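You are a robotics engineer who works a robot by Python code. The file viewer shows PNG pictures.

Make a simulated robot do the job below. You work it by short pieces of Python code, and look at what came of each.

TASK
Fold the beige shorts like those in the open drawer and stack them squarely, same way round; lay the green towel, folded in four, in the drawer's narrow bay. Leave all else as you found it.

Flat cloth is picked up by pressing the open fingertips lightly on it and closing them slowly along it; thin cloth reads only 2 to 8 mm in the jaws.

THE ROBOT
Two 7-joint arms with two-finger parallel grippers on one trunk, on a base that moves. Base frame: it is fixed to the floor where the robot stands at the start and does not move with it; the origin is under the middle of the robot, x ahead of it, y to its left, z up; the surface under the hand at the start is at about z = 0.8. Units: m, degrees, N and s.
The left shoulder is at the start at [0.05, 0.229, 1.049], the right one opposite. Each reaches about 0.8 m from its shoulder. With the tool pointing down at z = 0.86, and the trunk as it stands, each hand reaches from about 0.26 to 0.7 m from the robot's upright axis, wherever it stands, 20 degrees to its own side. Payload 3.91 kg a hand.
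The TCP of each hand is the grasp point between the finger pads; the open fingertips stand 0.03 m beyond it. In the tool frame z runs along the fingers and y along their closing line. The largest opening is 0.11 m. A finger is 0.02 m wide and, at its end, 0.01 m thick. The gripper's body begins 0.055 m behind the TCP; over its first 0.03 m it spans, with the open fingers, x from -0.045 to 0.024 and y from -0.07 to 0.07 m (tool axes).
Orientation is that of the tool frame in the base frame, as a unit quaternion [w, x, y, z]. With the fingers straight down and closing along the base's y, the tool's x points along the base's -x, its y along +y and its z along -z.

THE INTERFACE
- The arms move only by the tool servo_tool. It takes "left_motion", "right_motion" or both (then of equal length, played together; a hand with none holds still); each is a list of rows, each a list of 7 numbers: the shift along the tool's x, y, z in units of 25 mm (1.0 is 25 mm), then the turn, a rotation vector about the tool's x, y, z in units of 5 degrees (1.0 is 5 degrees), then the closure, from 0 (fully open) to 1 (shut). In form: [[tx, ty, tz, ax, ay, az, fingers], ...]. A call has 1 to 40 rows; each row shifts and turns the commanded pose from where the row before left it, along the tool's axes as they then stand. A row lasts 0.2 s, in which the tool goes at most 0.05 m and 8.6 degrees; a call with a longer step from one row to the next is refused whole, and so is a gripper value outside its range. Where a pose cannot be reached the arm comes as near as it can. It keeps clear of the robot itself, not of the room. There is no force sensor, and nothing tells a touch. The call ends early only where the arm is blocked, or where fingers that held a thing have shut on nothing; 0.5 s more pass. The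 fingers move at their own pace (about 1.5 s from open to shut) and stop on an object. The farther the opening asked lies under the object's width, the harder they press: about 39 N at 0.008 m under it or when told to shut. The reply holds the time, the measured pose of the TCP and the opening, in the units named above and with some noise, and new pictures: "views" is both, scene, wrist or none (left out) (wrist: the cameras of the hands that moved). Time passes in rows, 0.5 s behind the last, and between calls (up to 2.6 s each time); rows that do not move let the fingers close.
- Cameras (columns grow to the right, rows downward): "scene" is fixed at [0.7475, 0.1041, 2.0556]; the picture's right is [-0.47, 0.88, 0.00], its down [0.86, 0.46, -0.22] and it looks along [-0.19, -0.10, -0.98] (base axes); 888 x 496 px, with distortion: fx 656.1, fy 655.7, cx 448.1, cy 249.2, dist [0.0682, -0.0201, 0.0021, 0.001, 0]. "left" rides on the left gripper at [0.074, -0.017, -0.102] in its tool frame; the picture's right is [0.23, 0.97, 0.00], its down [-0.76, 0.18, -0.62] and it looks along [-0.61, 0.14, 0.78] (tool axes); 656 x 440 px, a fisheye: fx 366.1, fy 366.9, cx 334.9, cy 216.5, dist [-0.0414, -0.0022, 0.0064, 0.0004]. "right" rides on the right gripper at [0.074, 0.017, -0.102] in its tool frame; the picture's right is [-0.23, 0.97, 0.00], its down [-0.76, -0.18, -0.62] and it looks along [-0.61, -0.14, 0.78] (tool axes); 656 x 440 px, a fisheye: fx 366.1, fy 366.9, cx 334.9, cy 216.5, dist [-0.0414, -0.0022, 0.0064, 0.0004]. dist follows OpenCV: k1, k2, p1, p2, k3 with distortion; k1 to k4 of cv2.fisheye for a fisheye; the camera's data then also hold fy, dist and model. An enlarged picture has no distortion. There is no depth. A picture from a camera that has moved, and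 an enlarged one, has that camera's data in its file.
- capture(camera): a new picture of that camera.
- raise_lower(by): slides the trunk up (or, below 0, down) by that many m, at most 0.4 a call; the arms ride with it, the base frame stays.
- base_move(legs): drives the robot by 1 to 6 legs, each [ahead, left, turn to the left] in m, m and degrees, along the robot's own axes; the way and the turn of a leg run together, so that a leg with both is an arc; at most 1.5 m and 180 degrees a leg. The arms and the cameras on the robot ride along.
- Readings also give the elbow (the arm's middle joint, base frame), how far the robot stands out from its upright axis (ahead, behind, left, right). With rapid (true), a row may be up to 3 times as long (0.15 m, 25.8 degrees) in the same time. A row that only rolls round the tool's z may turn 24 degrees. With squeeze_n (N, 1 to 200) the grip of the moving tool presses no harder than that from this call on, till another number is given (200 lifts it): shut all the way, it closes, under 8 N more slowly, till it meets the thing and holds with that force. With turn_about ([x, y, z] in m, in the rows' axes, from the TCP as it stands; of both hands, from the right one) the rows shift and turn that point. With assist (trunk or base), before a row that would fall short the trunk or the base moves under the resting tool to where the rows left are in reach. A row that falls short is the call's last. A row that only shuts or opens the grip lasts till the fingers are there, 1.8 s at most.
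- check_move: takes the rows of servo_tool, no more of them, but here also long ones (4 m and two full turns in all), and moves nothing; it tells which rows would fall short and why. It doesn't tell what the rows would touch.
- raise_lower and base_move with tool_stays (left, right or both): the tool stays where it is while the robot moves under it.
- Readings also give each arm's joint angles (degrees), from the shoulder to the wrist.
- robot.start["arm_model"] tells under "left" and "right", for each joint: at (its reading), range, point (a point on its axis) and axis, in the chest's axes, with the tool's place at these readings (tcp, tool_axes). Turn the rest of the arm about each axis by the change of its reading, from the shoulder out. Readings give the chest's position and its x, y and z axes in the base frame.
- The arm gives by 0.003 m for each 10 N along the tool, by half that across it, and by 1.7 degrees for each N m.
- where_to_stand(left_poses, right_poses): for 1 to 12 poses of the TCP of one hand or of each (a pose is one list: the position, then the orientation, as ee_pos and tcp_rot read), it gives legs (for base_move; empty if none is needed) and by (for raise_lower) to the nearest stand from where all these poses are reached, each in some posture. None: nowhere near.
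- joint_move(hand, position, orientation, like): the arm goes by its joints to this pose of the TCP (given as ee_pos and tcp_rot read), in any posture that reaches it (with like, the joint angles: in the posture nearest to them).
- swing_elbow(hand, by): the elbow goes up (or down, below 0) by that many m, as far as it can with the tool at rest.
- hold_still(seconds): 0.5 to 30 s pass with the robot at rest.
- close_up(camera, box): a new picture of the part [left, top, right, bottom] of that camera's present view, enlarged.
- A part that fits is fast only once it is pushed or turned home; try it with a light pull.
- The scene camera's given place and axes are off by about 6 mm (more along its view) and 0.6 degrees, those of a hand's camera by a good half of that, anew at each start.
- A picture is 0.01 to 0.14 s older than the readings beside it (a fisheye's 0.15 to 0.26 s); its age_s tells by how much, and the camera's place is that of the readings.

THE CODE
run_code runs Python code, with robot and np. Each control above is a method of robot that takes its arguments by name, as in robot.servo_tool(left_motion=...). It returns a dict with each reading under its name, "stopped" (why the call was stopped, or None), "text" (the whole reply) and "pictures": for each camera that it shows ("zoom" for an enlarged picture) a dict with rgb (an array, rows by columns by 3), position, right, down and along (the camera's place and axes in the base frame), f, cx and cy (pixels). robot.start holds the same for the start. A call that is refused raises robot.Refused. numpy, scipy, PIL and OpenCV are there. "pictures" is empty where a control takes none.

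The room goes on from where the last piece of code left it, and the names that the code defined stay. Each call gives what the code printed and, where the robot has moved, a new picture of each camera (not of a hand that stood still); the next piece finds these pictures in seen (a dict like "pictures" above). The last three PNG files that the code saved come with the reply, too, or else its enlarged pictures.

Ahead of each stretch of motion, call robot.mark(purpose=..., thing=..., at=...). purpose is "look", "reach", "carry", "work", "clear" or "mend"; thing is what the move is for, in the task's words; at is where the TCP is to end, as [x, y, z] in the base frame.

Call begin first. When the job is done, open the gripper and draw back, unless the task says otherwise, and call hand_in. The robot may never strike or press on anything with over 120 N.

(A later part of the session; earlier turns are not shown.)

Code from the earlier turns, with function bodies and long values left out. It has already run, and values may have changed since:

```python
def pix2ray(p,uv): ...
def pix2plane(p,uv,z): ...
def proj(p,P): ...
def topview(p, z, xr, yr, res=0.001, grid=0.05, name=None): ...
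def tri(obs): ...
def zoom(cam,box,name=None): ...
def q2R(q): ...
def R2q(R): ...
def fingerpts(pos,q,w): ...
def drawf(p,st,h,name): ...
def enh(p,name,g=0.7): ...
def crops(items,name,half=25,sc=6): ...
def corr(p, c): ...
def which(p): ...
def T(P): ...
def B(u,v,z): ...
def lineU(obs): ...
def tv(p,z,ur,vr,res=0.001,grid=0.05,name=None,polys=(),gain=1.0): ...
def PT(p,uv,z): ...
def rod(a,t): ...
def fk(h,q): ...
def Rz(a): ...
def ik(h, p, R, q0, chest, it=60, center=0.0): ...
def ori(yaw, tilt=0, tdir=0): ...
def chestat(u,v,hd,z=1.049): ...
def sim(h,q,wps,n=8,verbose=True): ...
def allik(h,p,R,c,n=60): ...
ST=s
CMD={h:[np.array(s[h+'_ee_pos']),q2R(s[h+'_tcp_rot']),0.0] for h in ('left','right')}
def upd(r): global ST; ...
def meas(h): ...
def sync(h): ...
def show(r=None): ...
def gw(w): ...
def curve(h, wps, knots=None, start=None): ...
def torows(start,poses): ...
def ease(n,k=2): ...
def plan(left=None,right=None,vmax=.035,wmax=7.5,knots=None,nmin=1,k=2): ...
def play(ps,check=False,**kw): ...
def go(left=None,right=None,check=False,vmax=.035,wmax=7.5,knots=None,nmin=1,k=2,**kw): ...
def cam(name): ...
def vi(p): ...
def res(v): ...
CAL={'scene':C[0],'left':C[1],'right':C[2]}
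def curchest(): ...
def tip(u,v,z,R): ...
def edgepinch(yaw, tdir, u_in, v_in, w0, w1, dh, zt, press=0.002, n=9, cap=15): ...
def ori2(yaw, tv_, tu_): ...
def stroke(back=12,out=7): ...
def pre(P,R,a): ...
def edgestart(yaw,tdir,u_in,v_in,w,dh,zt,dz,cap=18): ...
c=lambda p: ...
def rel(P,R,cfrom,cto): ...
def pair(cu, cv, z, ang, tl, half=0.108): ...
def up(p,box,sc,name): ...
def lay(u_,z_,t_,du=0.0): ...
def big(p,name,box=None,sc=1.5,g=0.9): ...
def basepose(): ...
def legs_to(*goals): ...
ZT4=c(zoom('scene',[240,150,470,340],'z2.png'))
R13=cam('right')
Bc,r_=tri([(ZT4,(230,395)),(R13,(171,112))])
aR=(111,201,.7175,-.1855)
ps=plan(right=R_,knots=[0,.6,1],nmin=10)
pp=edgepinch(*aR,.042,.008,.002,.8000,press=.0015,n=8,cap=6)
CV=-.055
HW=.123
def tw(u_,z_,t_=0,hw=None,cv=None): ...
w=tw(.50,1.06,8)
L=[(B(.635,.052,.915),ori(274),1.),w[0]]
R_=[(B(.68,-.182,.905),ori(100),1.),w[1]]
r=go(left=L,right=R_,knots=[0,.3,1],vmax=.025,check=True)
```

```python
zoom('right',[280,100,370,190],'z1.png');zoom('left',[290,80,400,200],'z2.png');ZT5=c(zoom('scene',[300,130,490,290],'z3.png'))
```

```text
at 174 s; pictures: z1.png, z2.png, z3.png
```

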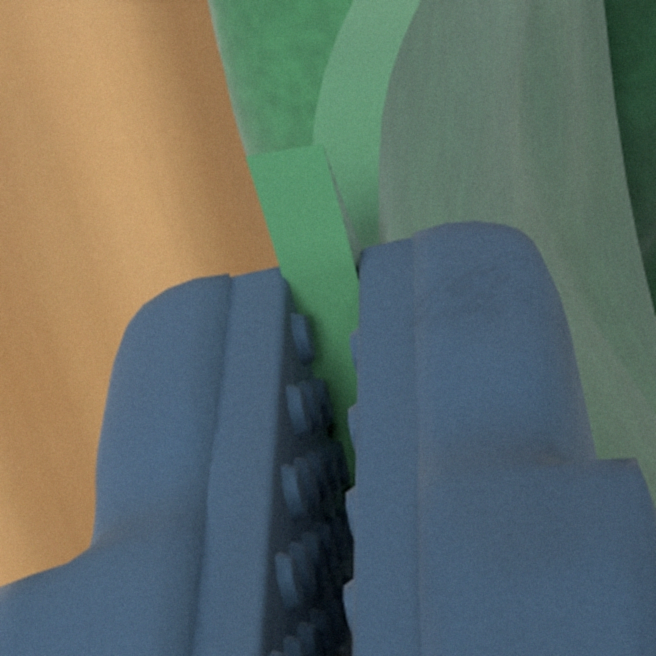

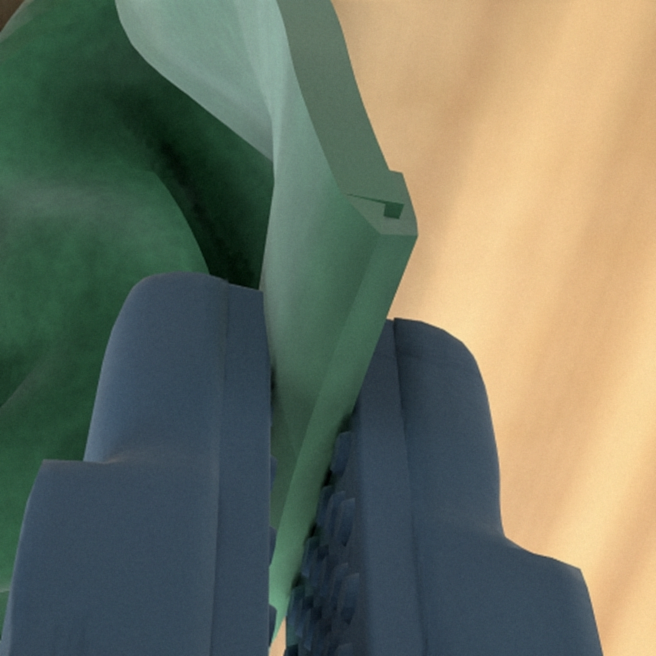

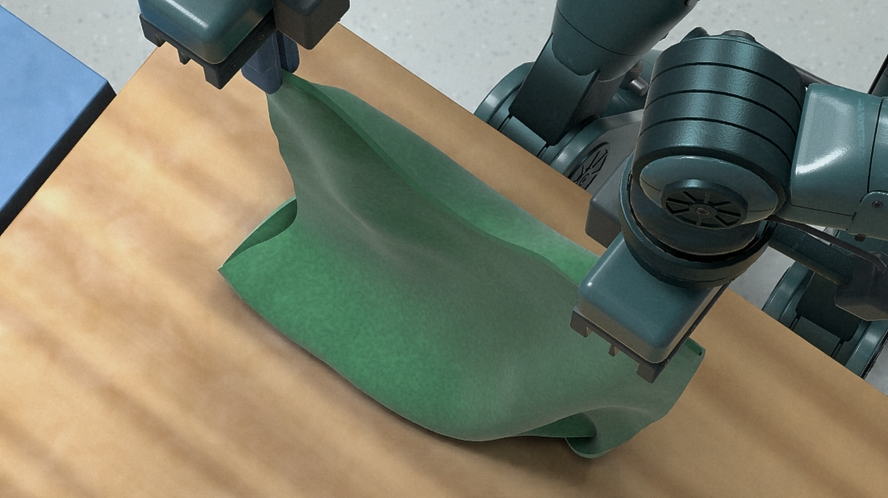

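```python
robot.mark(purpose='work',thing='green towel, lift by two corners to spread it',at=list(B(.5,-.055,1.31)))
upd(robot.raise_lower(by=0.225));sync('left');sync('right');show()
S14=cam('scene');L14=cam('left');R14=cam('right')
ZT6=c(zoom('scene',[250,70,500,290],'z3.png'));zoom('right',[220,0,460,240],'z1.png');zoom('left',[200,0,440,240],'z2.png');
```

```text
t 177.1 stopped None base [0.1015, -0.0703, -7.5] chest z 1.2724 out [0.44, 0.3, 0.46, 0.45]
  left [0.4963 0.0687 1.3134] err mm [0. 0. 0.] deg 0.0 w 0.0043 [139.9, 36.5, -106.2, 106.7, -55.5, 90.6, 155.5] elb [0.33 0.34 1.47]
  right [ 0.4969 -0.1775  1.3145] err mm [0. 0. 0.] deg 0.0 w 0.0027 [123.2, 35.0, -85.7, 105.4, 115.4, -102.0, -16.2] elb [ 0.38 -0.45  1.42]
at 179 s; pictures: scene, right, left, z3.png, z1.png, z2.png
```

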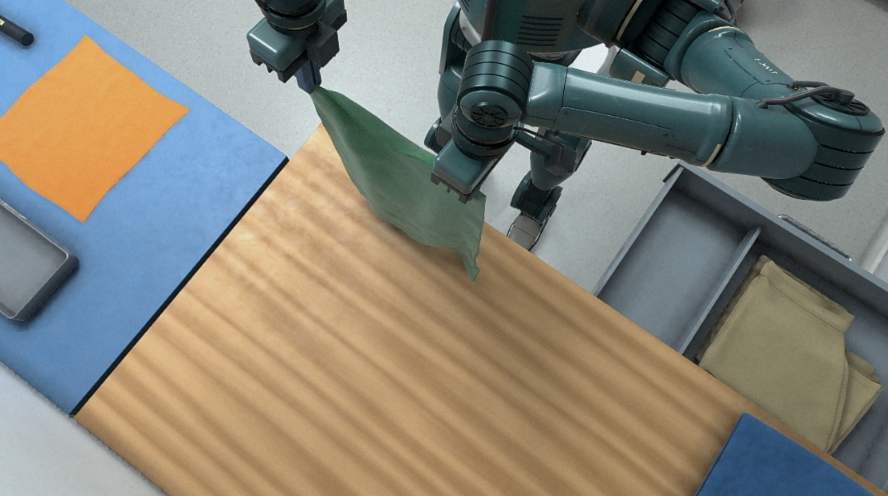

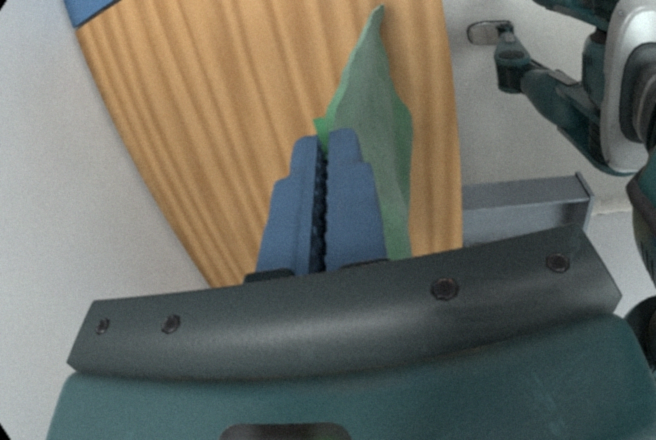

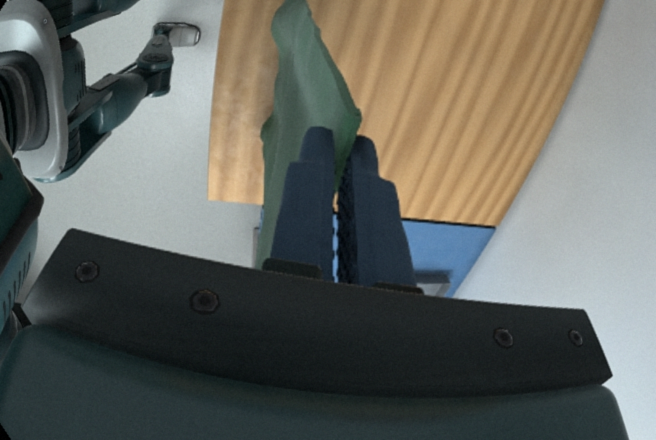

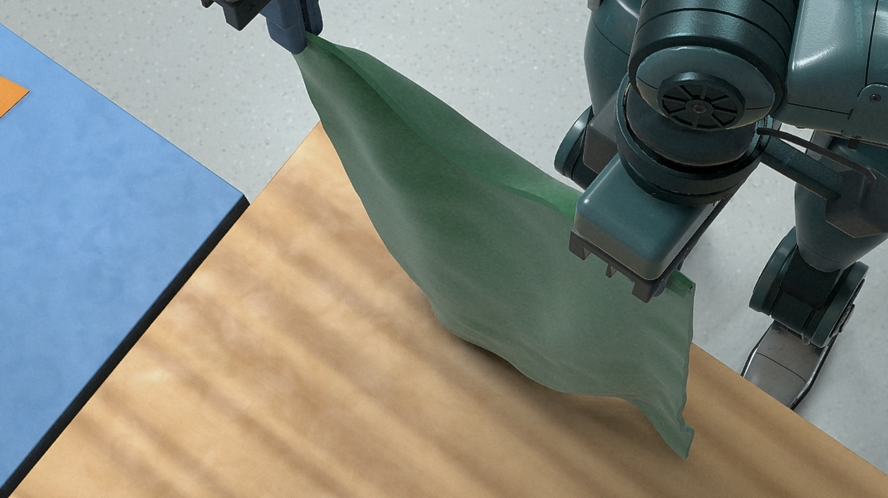

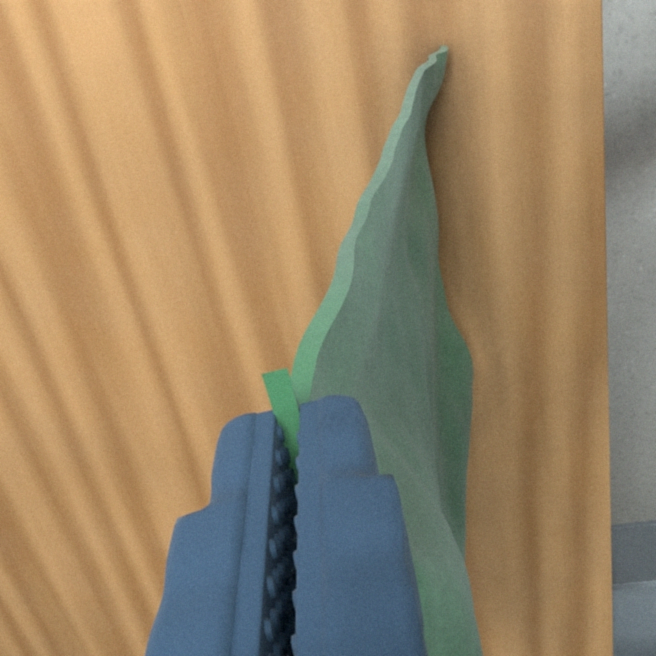

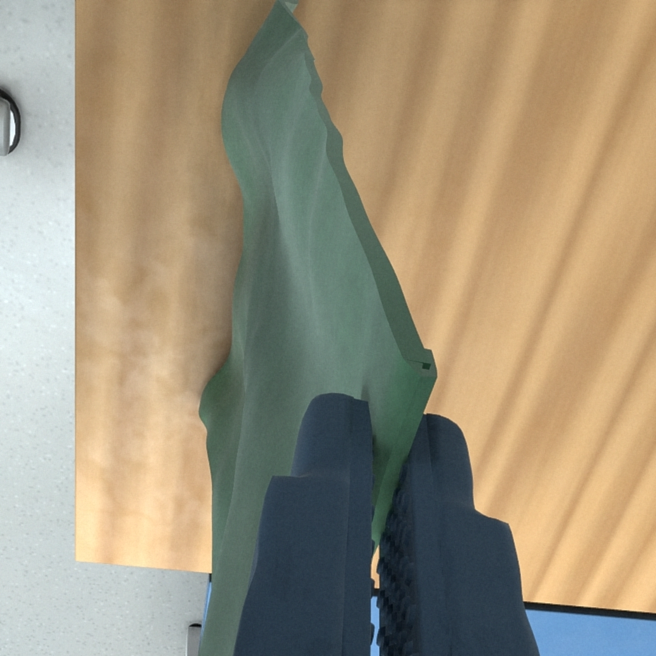

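```python
X,r_=tri([(R14,(381,6)),(ZT6,(436,316))]);print('bottom right',T(X),r_)
for z in (.80,.82,.84):print(z,'bottom left',PT(ZT6,[(688,457)],z),'right',PT(ZT6,[(436,316)],z),PT(R14,[(381,6)],z),PT(L14,[(305,0)],z))
X,r_=tri([(L14,(359,123)),(ZT6,(694,286))]);print('top left',T(X),r_)
for h in CMD: print(h,'tips',T(CMD[h][0]+.03*CMD[h][1][:,2]))
ZL14=corr(zoom('left',[240,0,360,60],'z1.png'),CAL['left'])
ZT7=c(zoom('scene',[370,190,490,290],'z2.png'))
```

```text
bottom right [ 0.4892 -0.1699  0.743 ] [array([0.5, 0.2]), array([-1.1,  0.4])]
0.8 bottom left [[0.4732 0.0994 0.8   ]] right [[ 0.4986 -0.1533  0.8   ]] [[ 0.4879 -0.1772  0.8   ]] [[0.5122 0.0794 0.8   ]]
0.82 bottom left [[0.4772 0.101  0.82  ]] right [[ 0.5023 -0.1477  0.82  ]] [[ 0.4871 -0.1796  0.82  ]] [[0.5107 0.0813 0.82  ]]
0.84 bottom left [[0.4813 0.1026 0.84  ]] right [[ 0.5059 -0.142   0.84  ]] [[ 0.4863 -0.182   0.84  ]] [[0.5092 0.0832 0.84  ]]
top left [0.4992 0.091  1.3087] [array([-1.3,  1.9]), array([0.6, 1.2])]
left tips [0.5004 0.0686 1.2837]
right tips [ 0.501  -0.1775  1.2848]
at 181 s; pictures: z1.png, z2.png
```

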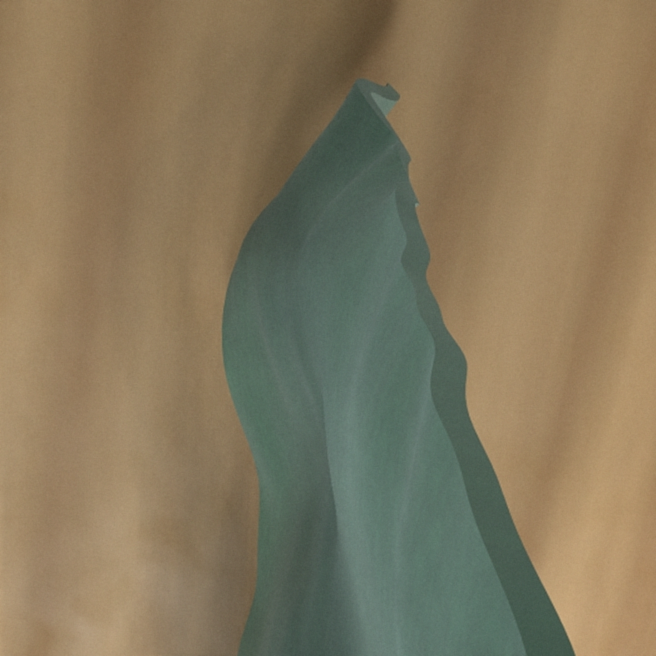

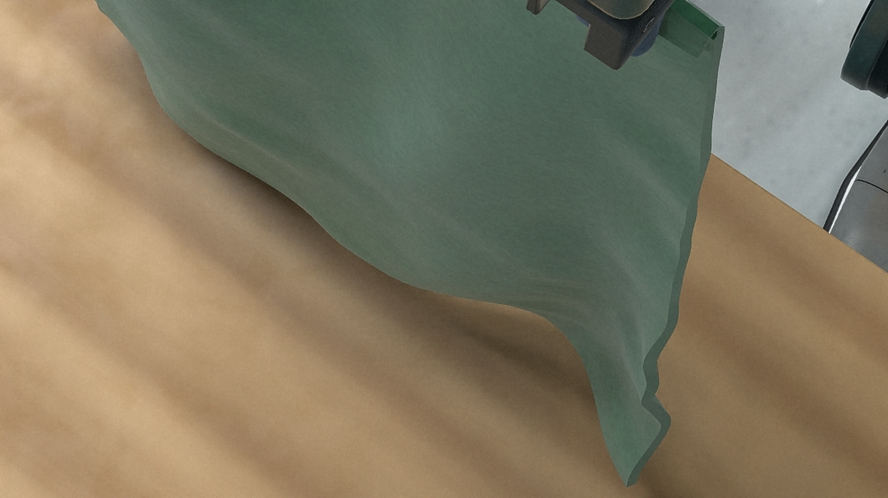

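```python
def tw(u_,z_,t_=0,hw=.128,cv=-.055,dzr=.012):
    a=ori(270,t_,0);b=ori(90,t_,0)
    return (tip(u_,cv+hw,z_,a),a,1.),(tip(u_,cv-hw,z_+dzr,b),b,1.)
robot.mark(purpose='work',thing='green towel, lay the lower half flat',at=list(B(.70,-.055,1.07)))
W=[tw(.455,1.305,12),tw(.425,1.295,14),tw(.50,1.245,10),tw(.62,1.15,5),tw(.715,1.06,0)]
L=[w[0] for w in W];R_=[w[1] for w in W];KN=[0,.14,.28,.48,.76,1]
r=go(left=L,right=R_,knots=KN,vmax=.024,check=True)
if 'every row' in r['text']:
    go(left=L,right=R_,knots=KN,vmax=.024);show()
    S15=cam('scene');tv(S15,.804,(0.35,0.85),(-0.33,0.25),res=0.0006,name='t1.png')
    tv(cam('left'),.804,(0.35,0.85),(-0.33,0.25),res=0.0008,name='t2.png');tv(cam('right'),.804,(0.35,0.85),(-0.33,0.25),res=0.0008,name='t3.png')
```

```text
27 rows: every row is in reach
t 187.2 stopped None base [0.1015, -0.0703, -7.5] chest z 1.2731 out [0.66, 0.3, 0.36, 0.36]
  left [0.7152 0.0732 1.0911] err mm [0.2 0.2 1.1] deg 0.7 w 0.0043 [102.2, 15.0, -115.3, 55.1, -67.9, 78.9, 125.5] elb [0.46 0.23 1.33]
  right [ 0.7146 -0.1824  1.1031] err mm [-0.4  0.6  1.1] deg 0.5 w 0.0027 [95.3, 14.7, -97.1, 53.3, 97.1, -88.3, -51.9] elb [ 0.47 -0.35  1.3 ]
at 188 s; pictures: scene, right, left, t1.png, t2.png, t3.png
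```

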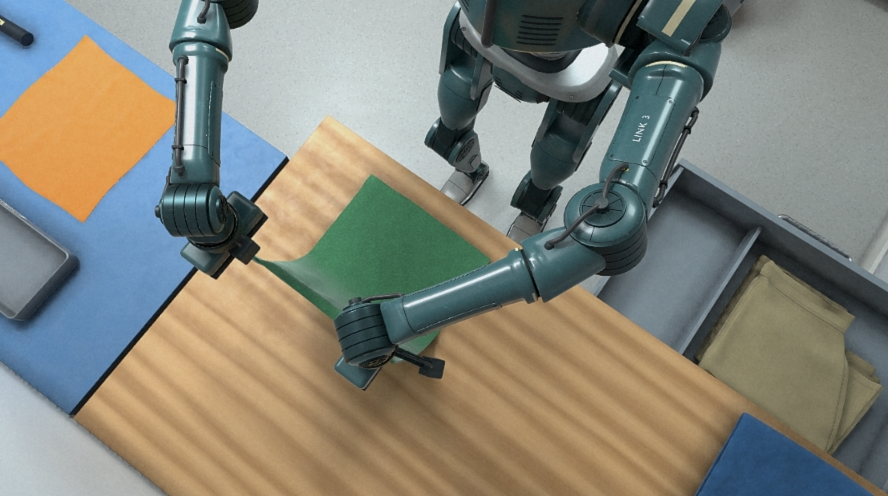

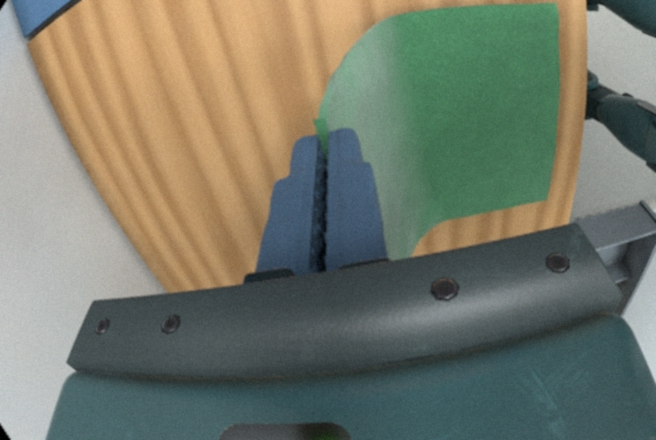

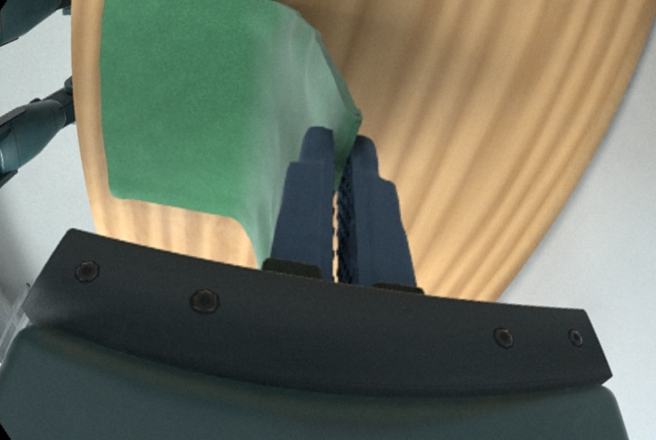

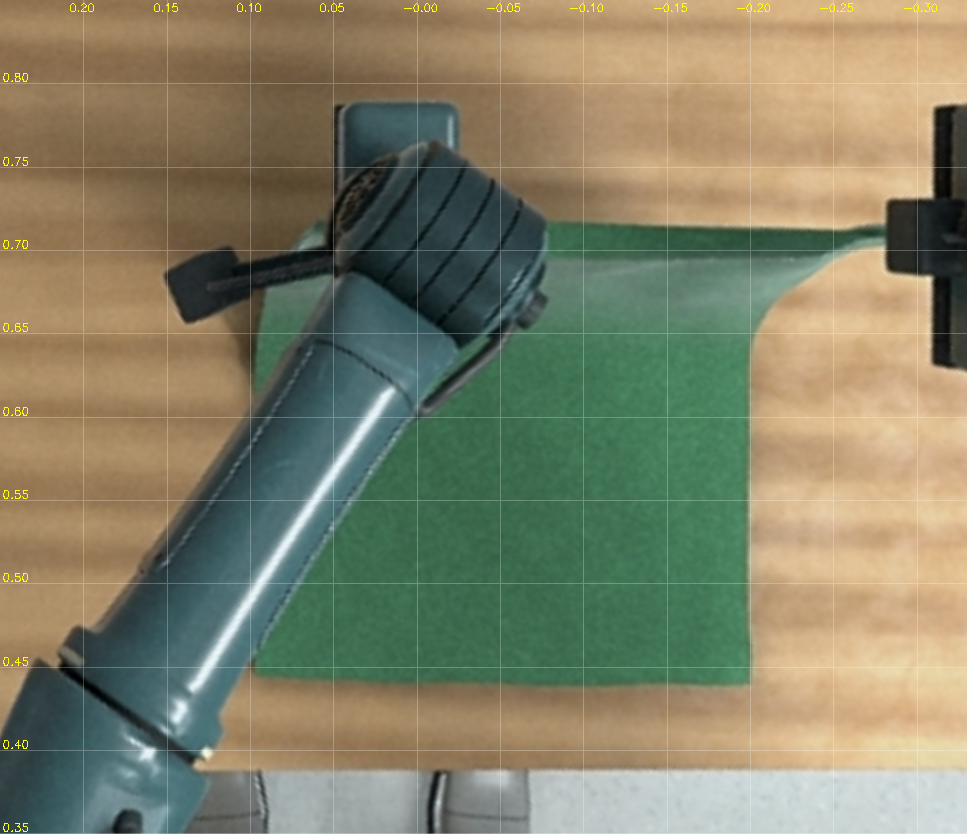

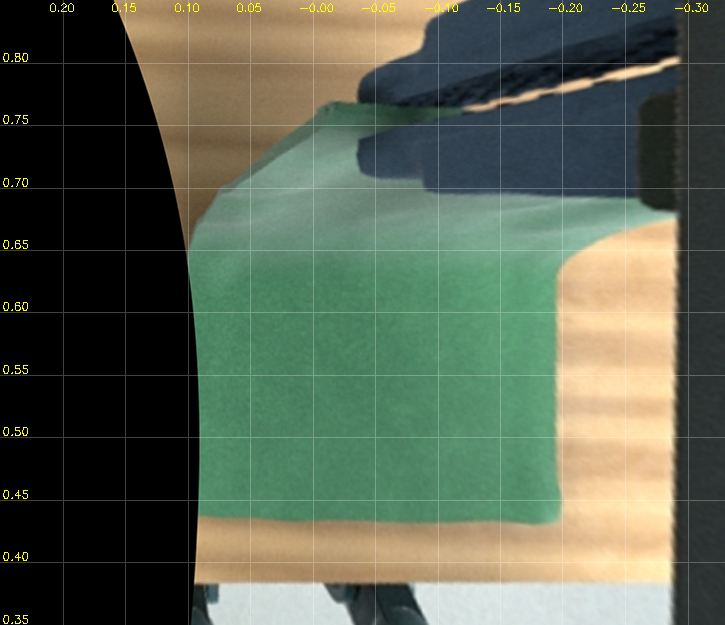

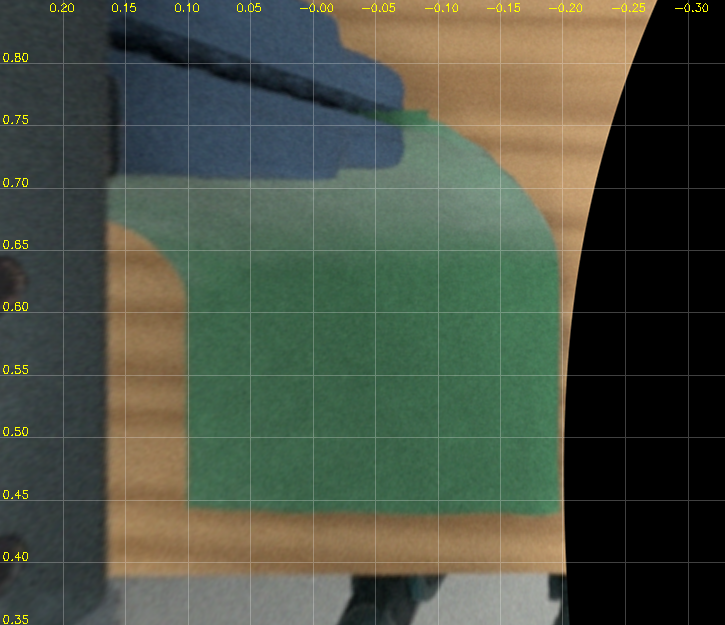

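```python
robot.mark(purpose='work',thing='green towel, first fold',at=list(B(.445,-.055,.85)))
def tw2(uL,uR,zL,zR,t_):
    a=ori(270,t_,0);b=ori(90,t_,0)
    return (tip(uL,.076,zL,a),a,1.),(tip(uR,-.184,zR,b),b,1.)
W=[tw2(.64,.636,1.02,1.032,6),tw2(.55,.54,.955,.963,16),tw2(.49,.474,.875,.878,25),tw2(.470,.451,.826,.826,30)]
L=[w[0] for w in W];R_=[w[1] for w in W];KN=[0,.25,.55,.83,1]
r=go(left=L,right=R_,knots=KN,vmax=.022,check=True)
if 'every row' in r['text']:
    go(left=L,right=R_,knots=KN,vmax=.022);show()
    S15=cam('scene');tv(S15,.808,(0.35,0.85),(-0.33,0.25),res=0.0006,name='t1.png')
    zoom('left',[200,0,440,240],'z2.png');zoom('right',[220,0,460,240],'z1.png')
```

```text
22 rows: left hand would fall short: row 20, 21 (row 20: joint 5, 7 at its end (1 is at the shoulder); short by 0.015 m and 2.0 degrees; another posture of the arm reaches the last pose; with assist the robot looks for a place from which the rows are in reach)
at 188 s; pictures: scene
```

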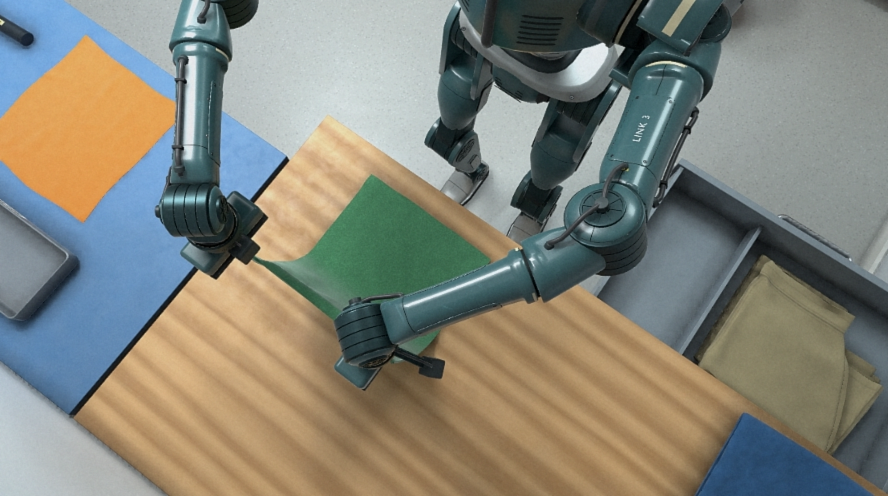

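```python
def tw2(uL,uR,zL,zR,tL,tR,yl=270):
    a=ori(yl,tL,0);b=ori(90,tR,0)
    return (tip(uL,.076,zL,a),a,1.),(tip(uR,-.184,zR,b),b,1.)
for tL,yl in ((26,264),(22,264),(18,264),(14,262)):
    W=[tw2(.64,.636,1.02,1.032,5,6),tw2(.55,.54,.955,.963,tL*.55,15,(270+yl)/2),tw2(.49,.474,.875,.878,tL*.85,23,yl),tw2(.470,.451,.826,.826,tL,28,yl)]
    L=[w[0] for w in W];R_=[w[1] for w in W];KN=[0,.25,.55,.83,1]
    r=go(left=L,right=R_,knots=KN,vmax=.022,check=True)
    if 'every row' in r['text']:
        print(tL,yl)
        go(left=L,right=R_,knots=KN,vmax=.022);show()
        S15=cam('scene');tv(S15,.808,(0.35,0.85),(-0.33,0.25),res=0.0006,name='t1.png')
        zoom('left',[200,0,440,240],'z2.png');zoom('right',[220,0,460,240],'z1.png')
        break
```

```text
22 rows: every row is in reach
26 264
t 192.8 stopped None base [0.1015, -0.0703, -7.5] chest z 1.2723 out [0.38, 0.3, 0.48, 0.45]
  left [0.4586 0.0741 0.8549] err mm [ 1.8 -1.9  1.9] deg 0.5 w 0.0043 [43.6, 42.8, -92.9, 120.1, -163.8, 76.9, 172.4] elb [0.33 0.36 1.1 ]
  right [ 0.4364 -0.1841  0.8541] err mm [-0.5 -0.1  1.6] deg 0.5 w 0.0027 [67.9, 32.8, -124.6, 122.3, 17.9, -74.8, 25.0] elb [ 0.41 -0.45  1.16]
at 193 s; pictures: scene, right, left, t1.png, z2.png, z1.png
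```

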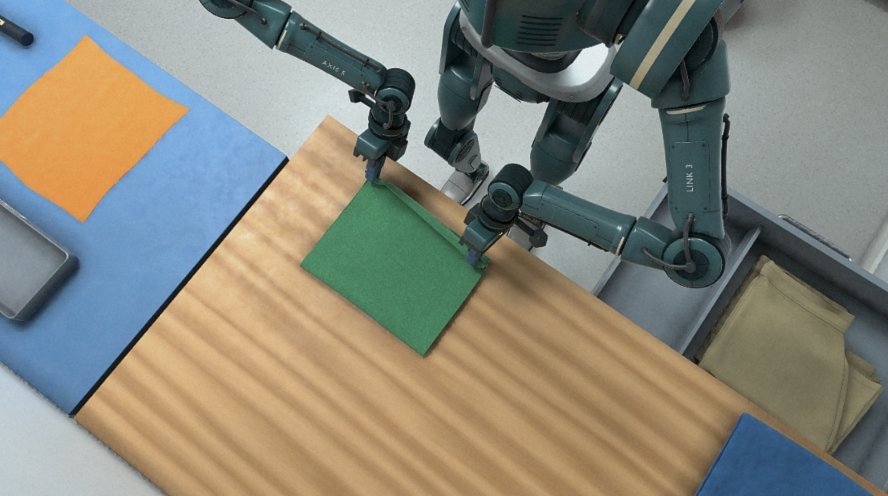

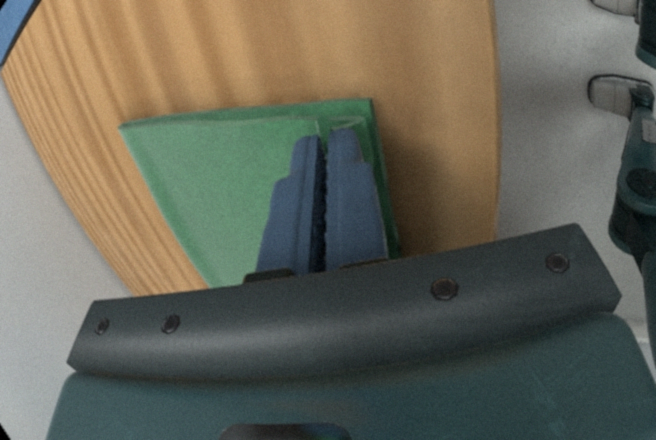

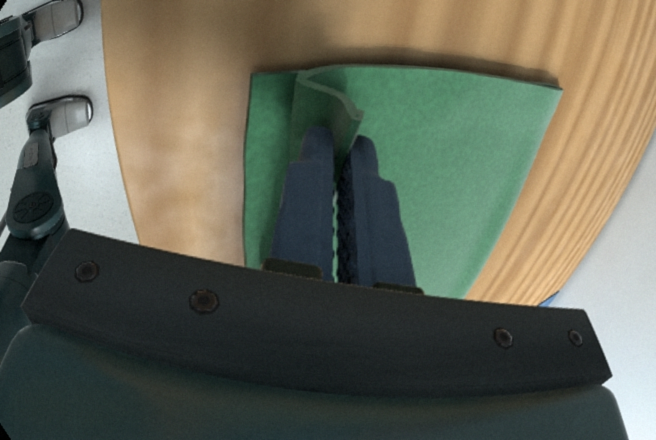

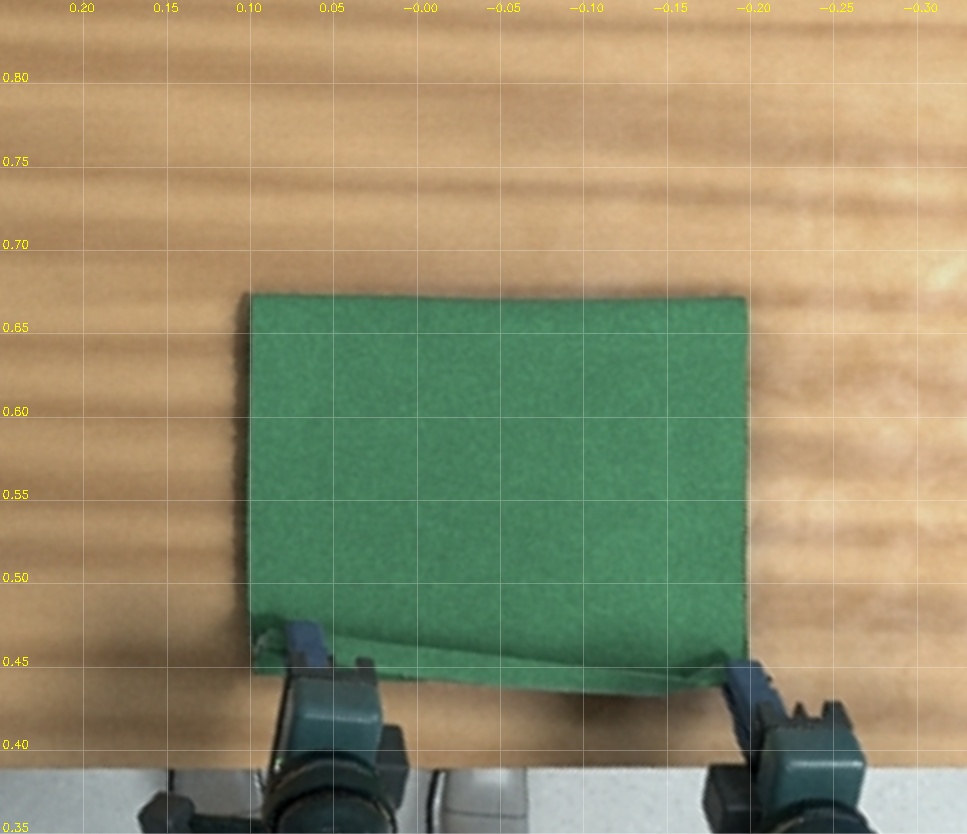

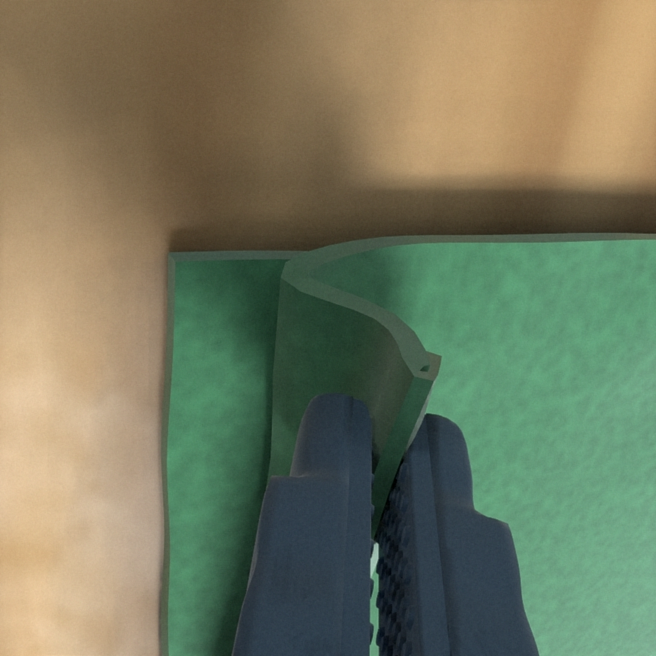

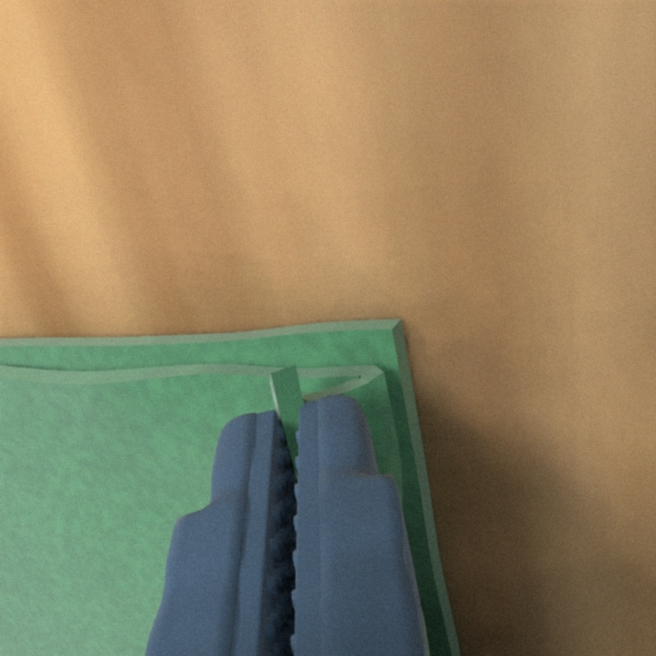

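```python
robot.mark(purpose='clear',thing='green towel',at=list(B(.43,-.055,.85)))
for tL,yl in ((20,258),(16,256),(12,254)):
    a=tw2(.449,.431,.820,.818,tL,25,yl);b=tw2(.440,.424,.820,.818,tL-2,23,yl-2)
    L=[a[0],(b[0][0],b[0][1],gw(.035))];R_=[a[1],(b[1][0],b[1][1],gw(.035))]
    r=go(left=L,right=R_,knots=[0,.5,1],nmin=8,k=0,check=True)
    if 'every row' in r['text']:
        print(tL,yl)
        go(left=L,right=R_,knots=[0,.5,1],nmin=8,k=0);show()
        S15=cam('scene');tv(S15,.808,(0.35,0.85),(-0.33,0.25),res=0.0006,name='t1.png')
        break
```

```text
8 rows: every row is in reach
20 258
t 194.7 stopped None base [0.1015, -0.0703, -7.5] chest z 1.2734 out [0.36, 0.3, 0.48, 0.45]
  left [0.4324 0.076  0.8486] err mm [1.7 0.  0.1] deg 0.7 w 0.035 [44.4, 43.1, -94.2, 121.0, -156.4, 77.9, 164.4] elb [0.33 0.36 1.1 ]
  right [ 0.4128 -0.1856  0.8458] err mm [ 0.5 -1.6  0.2] deg 0.5 w 0.0355 [66.8, 32.6, -125.4, 123.1, 20.3, -74.5, 25.2] elb [ 0.4  -0.44  1.16]
at 195 s; pictures: scene, right, left, t1.png
```

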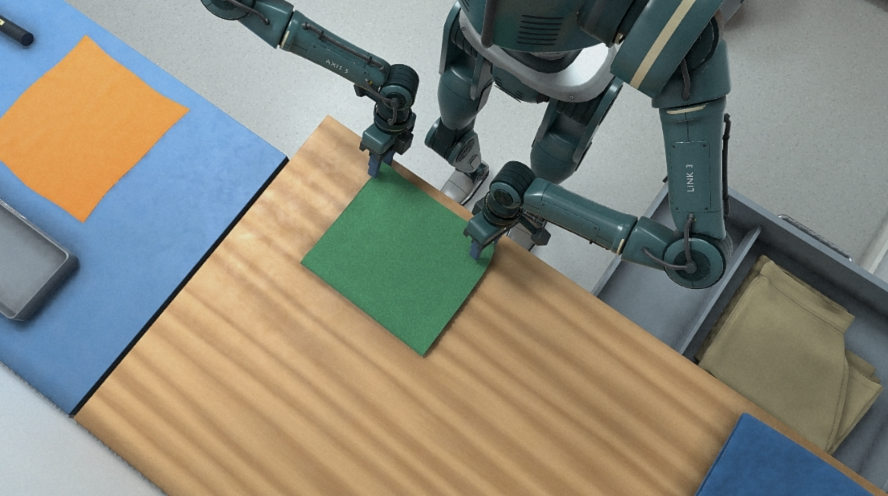

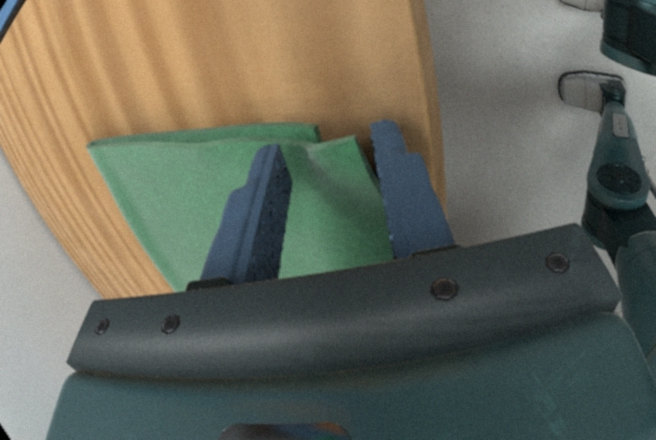

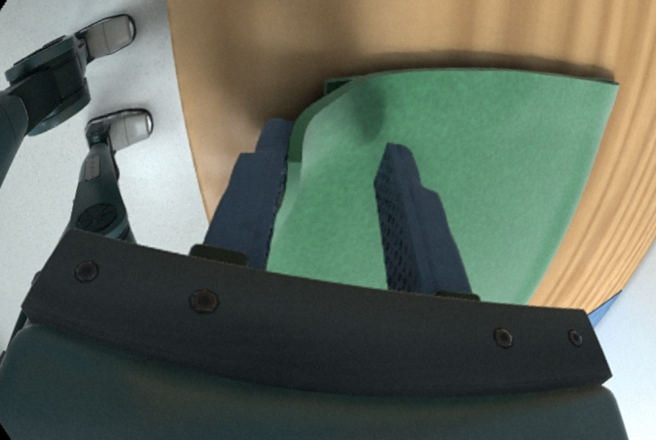

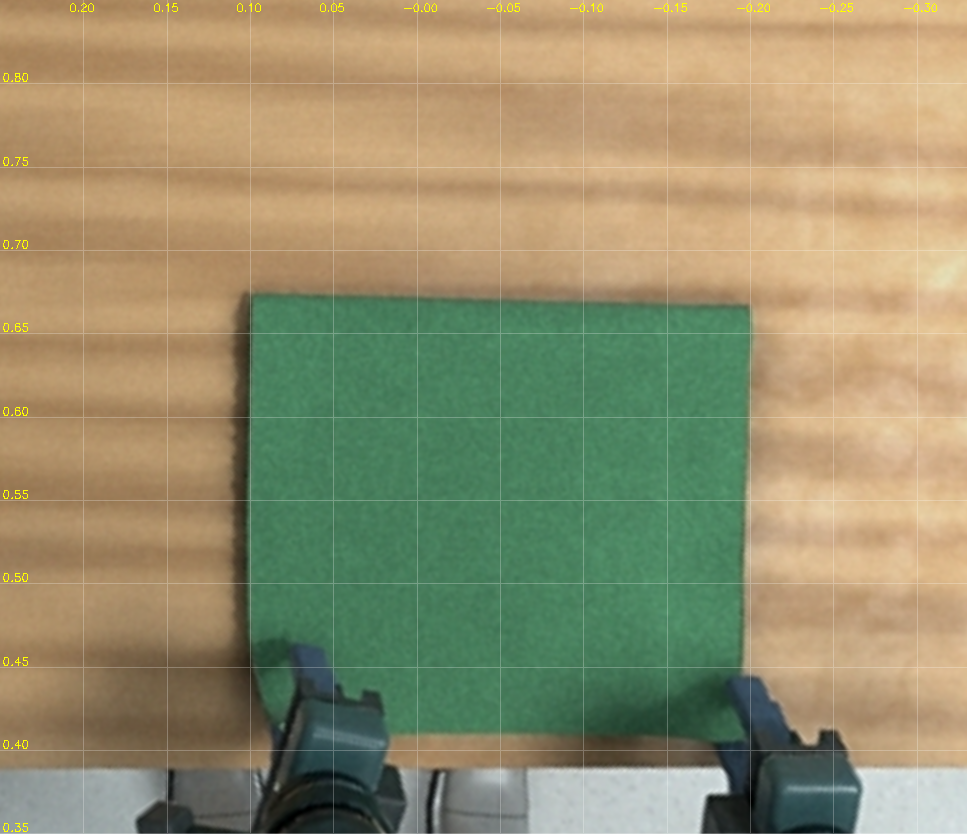

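```python
robot.mark(purpose='mend',thing='green towel, corners of the top layer',at=list(B(.42,-.05,.832)))
print('bottom corners',PT(cam('left'),[(326,82)],.803),PT(cam('right'),[(319,126)],.803),'top right',PT(cam('right'),[(355,137)],.806))
aL=(262,-5,.439,.077);aR=(90,0,.436,-.176)
s1=edgestart(*aL,.04,.006,.7985,.014);s2=edgestart(*aR,.04,.006,.8005,.012)
ps=plan(left=[s1,edgestart(*aL,.04,.006,.7985,-.0015)],right=[s2,edgestart(*aR,.04,.006,.8005,-.0015)],knots=[0,.65,1],nmin=7)
pp={'left':edgepinch(*aL,.04,.008,.005,.7985,press=.0012,n=8,cap=12),'right':edgepinch(*aR,.04,.008,.005,.8005,press=.0012,n=8,cap=12)}
r=play({h:ps[h]+pp[h] for h in ps},check=True)
if 'every row' in r['text']:
    play(ps);show();zoom('left',[220,40,460,260],'z1.png');zoom('right',[200,40,460,260],'z2.png')
```

```text
bottom corners [[0.4442 0.0991 0.803 ]] [[ 0.4357 -0.1927  0.803 ]] top right [[ 0.4179 -0.1884  0.806 ]]
16 rows: every row is in reach
t 196.4 stopped None base [0.1015, -0.0703, -7.5] chest z 1.2737 out [0.37, 0.3, 0.48, 0.45]
  left [0.4167 0.0793 0.8333] err mm [1.2 0.2 2.9] deg 0.5 w 0.0394 [44.0, 43.1, -91.7, 117.1, -143.1, 75.6, 163.4] elb [0.33 0.36 1.1 ]
  right [ 0.4129 -0.1769  0.8348] err mm [ 0.5 -0.9  2.4] deg 0.4 w 0.0401 [69.8, 31.3, -121.5, 115.8, 44.5, -64.7, 11.9] elb [ 0.41 -0.44  1.17]
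at 196 s; pictures: scene, right, left, z1.png, z2.png
```

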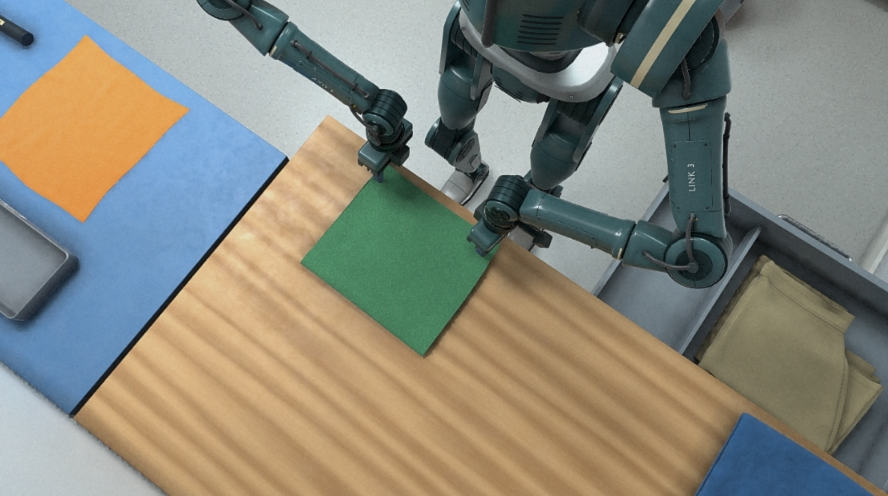

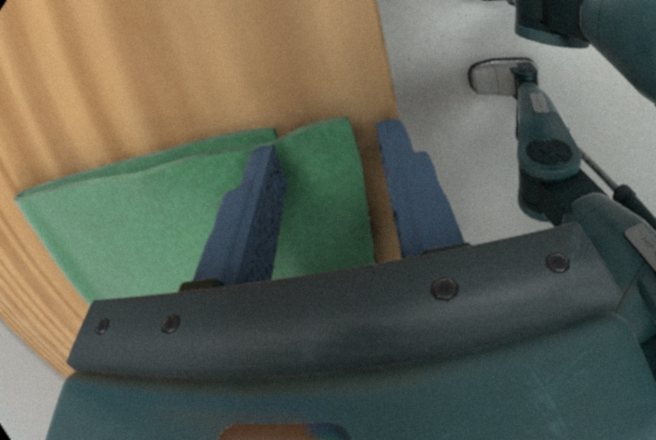

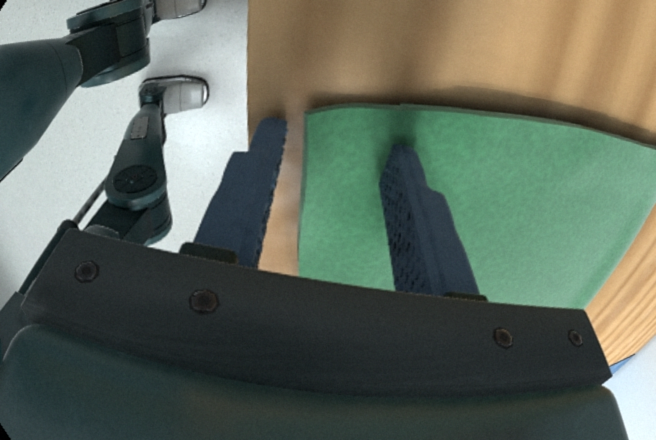

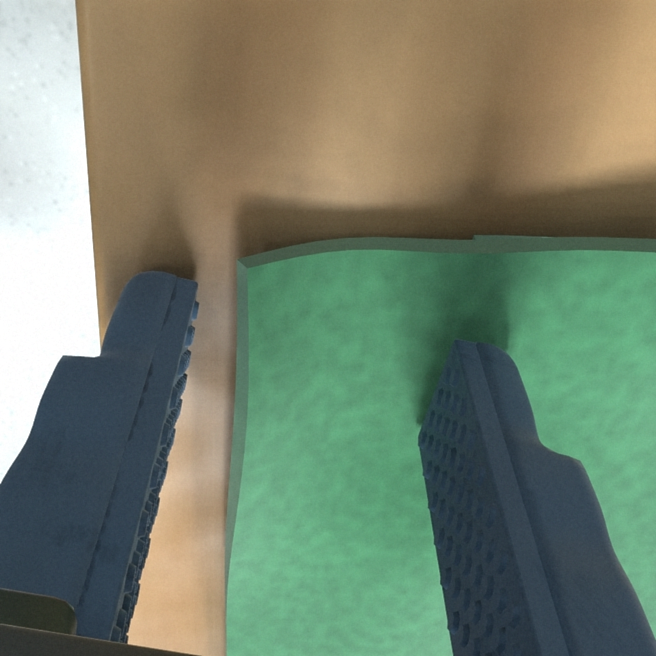

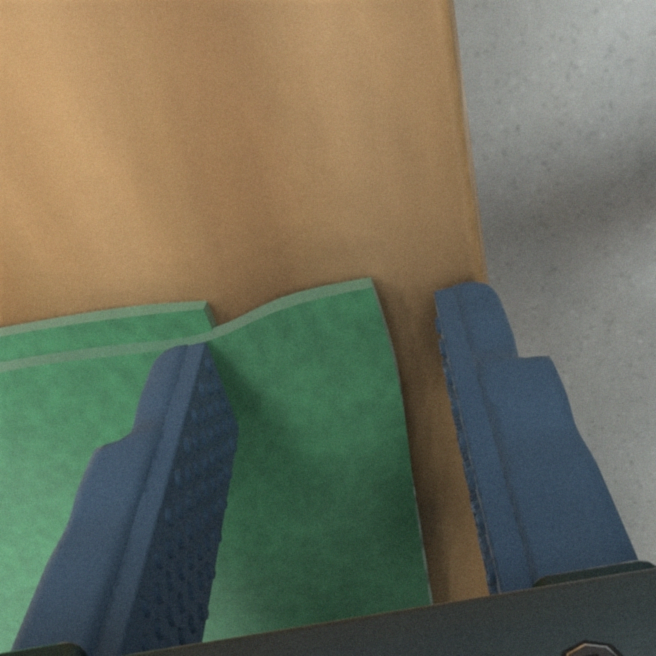

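```python
play(pp);show()
def tw3(uL,uR,z_,t_,yl=268,vL=.078,vR=-.180):
    a=ori(yl,t_,0);b=ori(90,t_,0)
    return (tip(uL,vL,z_,a),a,1.),(tip(uR,vR,z_,b),b,1.)
W=[tw3(.45,.447,.845,10,263,.077,-.177),tw3(.53,.527,.94,7,266),tw3(.64,.637,1.005,2),tw3(.725,.722,1.028,0)]
L=[w[0] for w in W];R_=[w[1] for w in W];KN=[0,.14,.46,.78,1]
robot.mark(purpose='mend',thing='green towel, lay the first fold again',at=list(B(.72,-.05,1.06)))
r=go(left=L,right=R_,knots=KN,vmax=.025,check=True)
if 'every row' in r['text'] and min(ST['left_gripper_width'],ST['right_gripper_width'])>.002:
    go(left=L,right=R_,knots=KN,vmax=.025);show()
    S15=cam('scene');tv(S15,.804,(0.35,0.85),(-0.33,0.25),res=0.0006,name='t1.png')
    zoom('left',[260,60,420,220],'z1.png');zoom('right',[240,60,400,220],'z2.png')
```

```text
t 203.4 stopped None base [0.1015, -0.0703, -7.5] chest z 1.2731 out [0.37, 0.3, 0.48, 0.44]
  left [0.4292 0.0772 0.8319] err mm [ 0.4 -0.7  2.3] deg 0.5 w 0.0087 [43.1, 43.2, -91.7, 117.1, -149.1, 74.2, 165.1] elb [0.33 0.36 1.1 ]
  right [ 0.4262 -0.1764  0.835 ] err mm [ 0.4 -0.4  3.4] deg 0.2 w 0.0029 [70.0, 31.0, -122.5, 116.0, 38.7, -65.2, 15.5] elb [ 0.42 -0.44  1.17]
19 rows: every row is in reach
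t 207.9 stopped None base [0.1015, -0.0703, -7.5] chest z 1.2718 out [0.67, 0.3, 0.36, 0.35]
  left [0.7254 0.0777 1.0588] err mm [ 0.4 -0.3  0.8] deg 0.5 w 0.0027 [80.7, 14.5, -73.2, 50.0, -106.6, 95.0, 121.4] elb [0.46 0.23 1.23]
  right [ 0.722  -0.1802  1.0591] err mm [ 0.  -0.2  1.1] deg 0.6 w 0.0027 [91.9, 12.6, -100.0, 49.5, 97.1, -83.7, -54.0] elb [ 0.47 -0.34  1.28]
at 209 s; pictures: scene, right, left, t1.png, z1.png, z2.png
```

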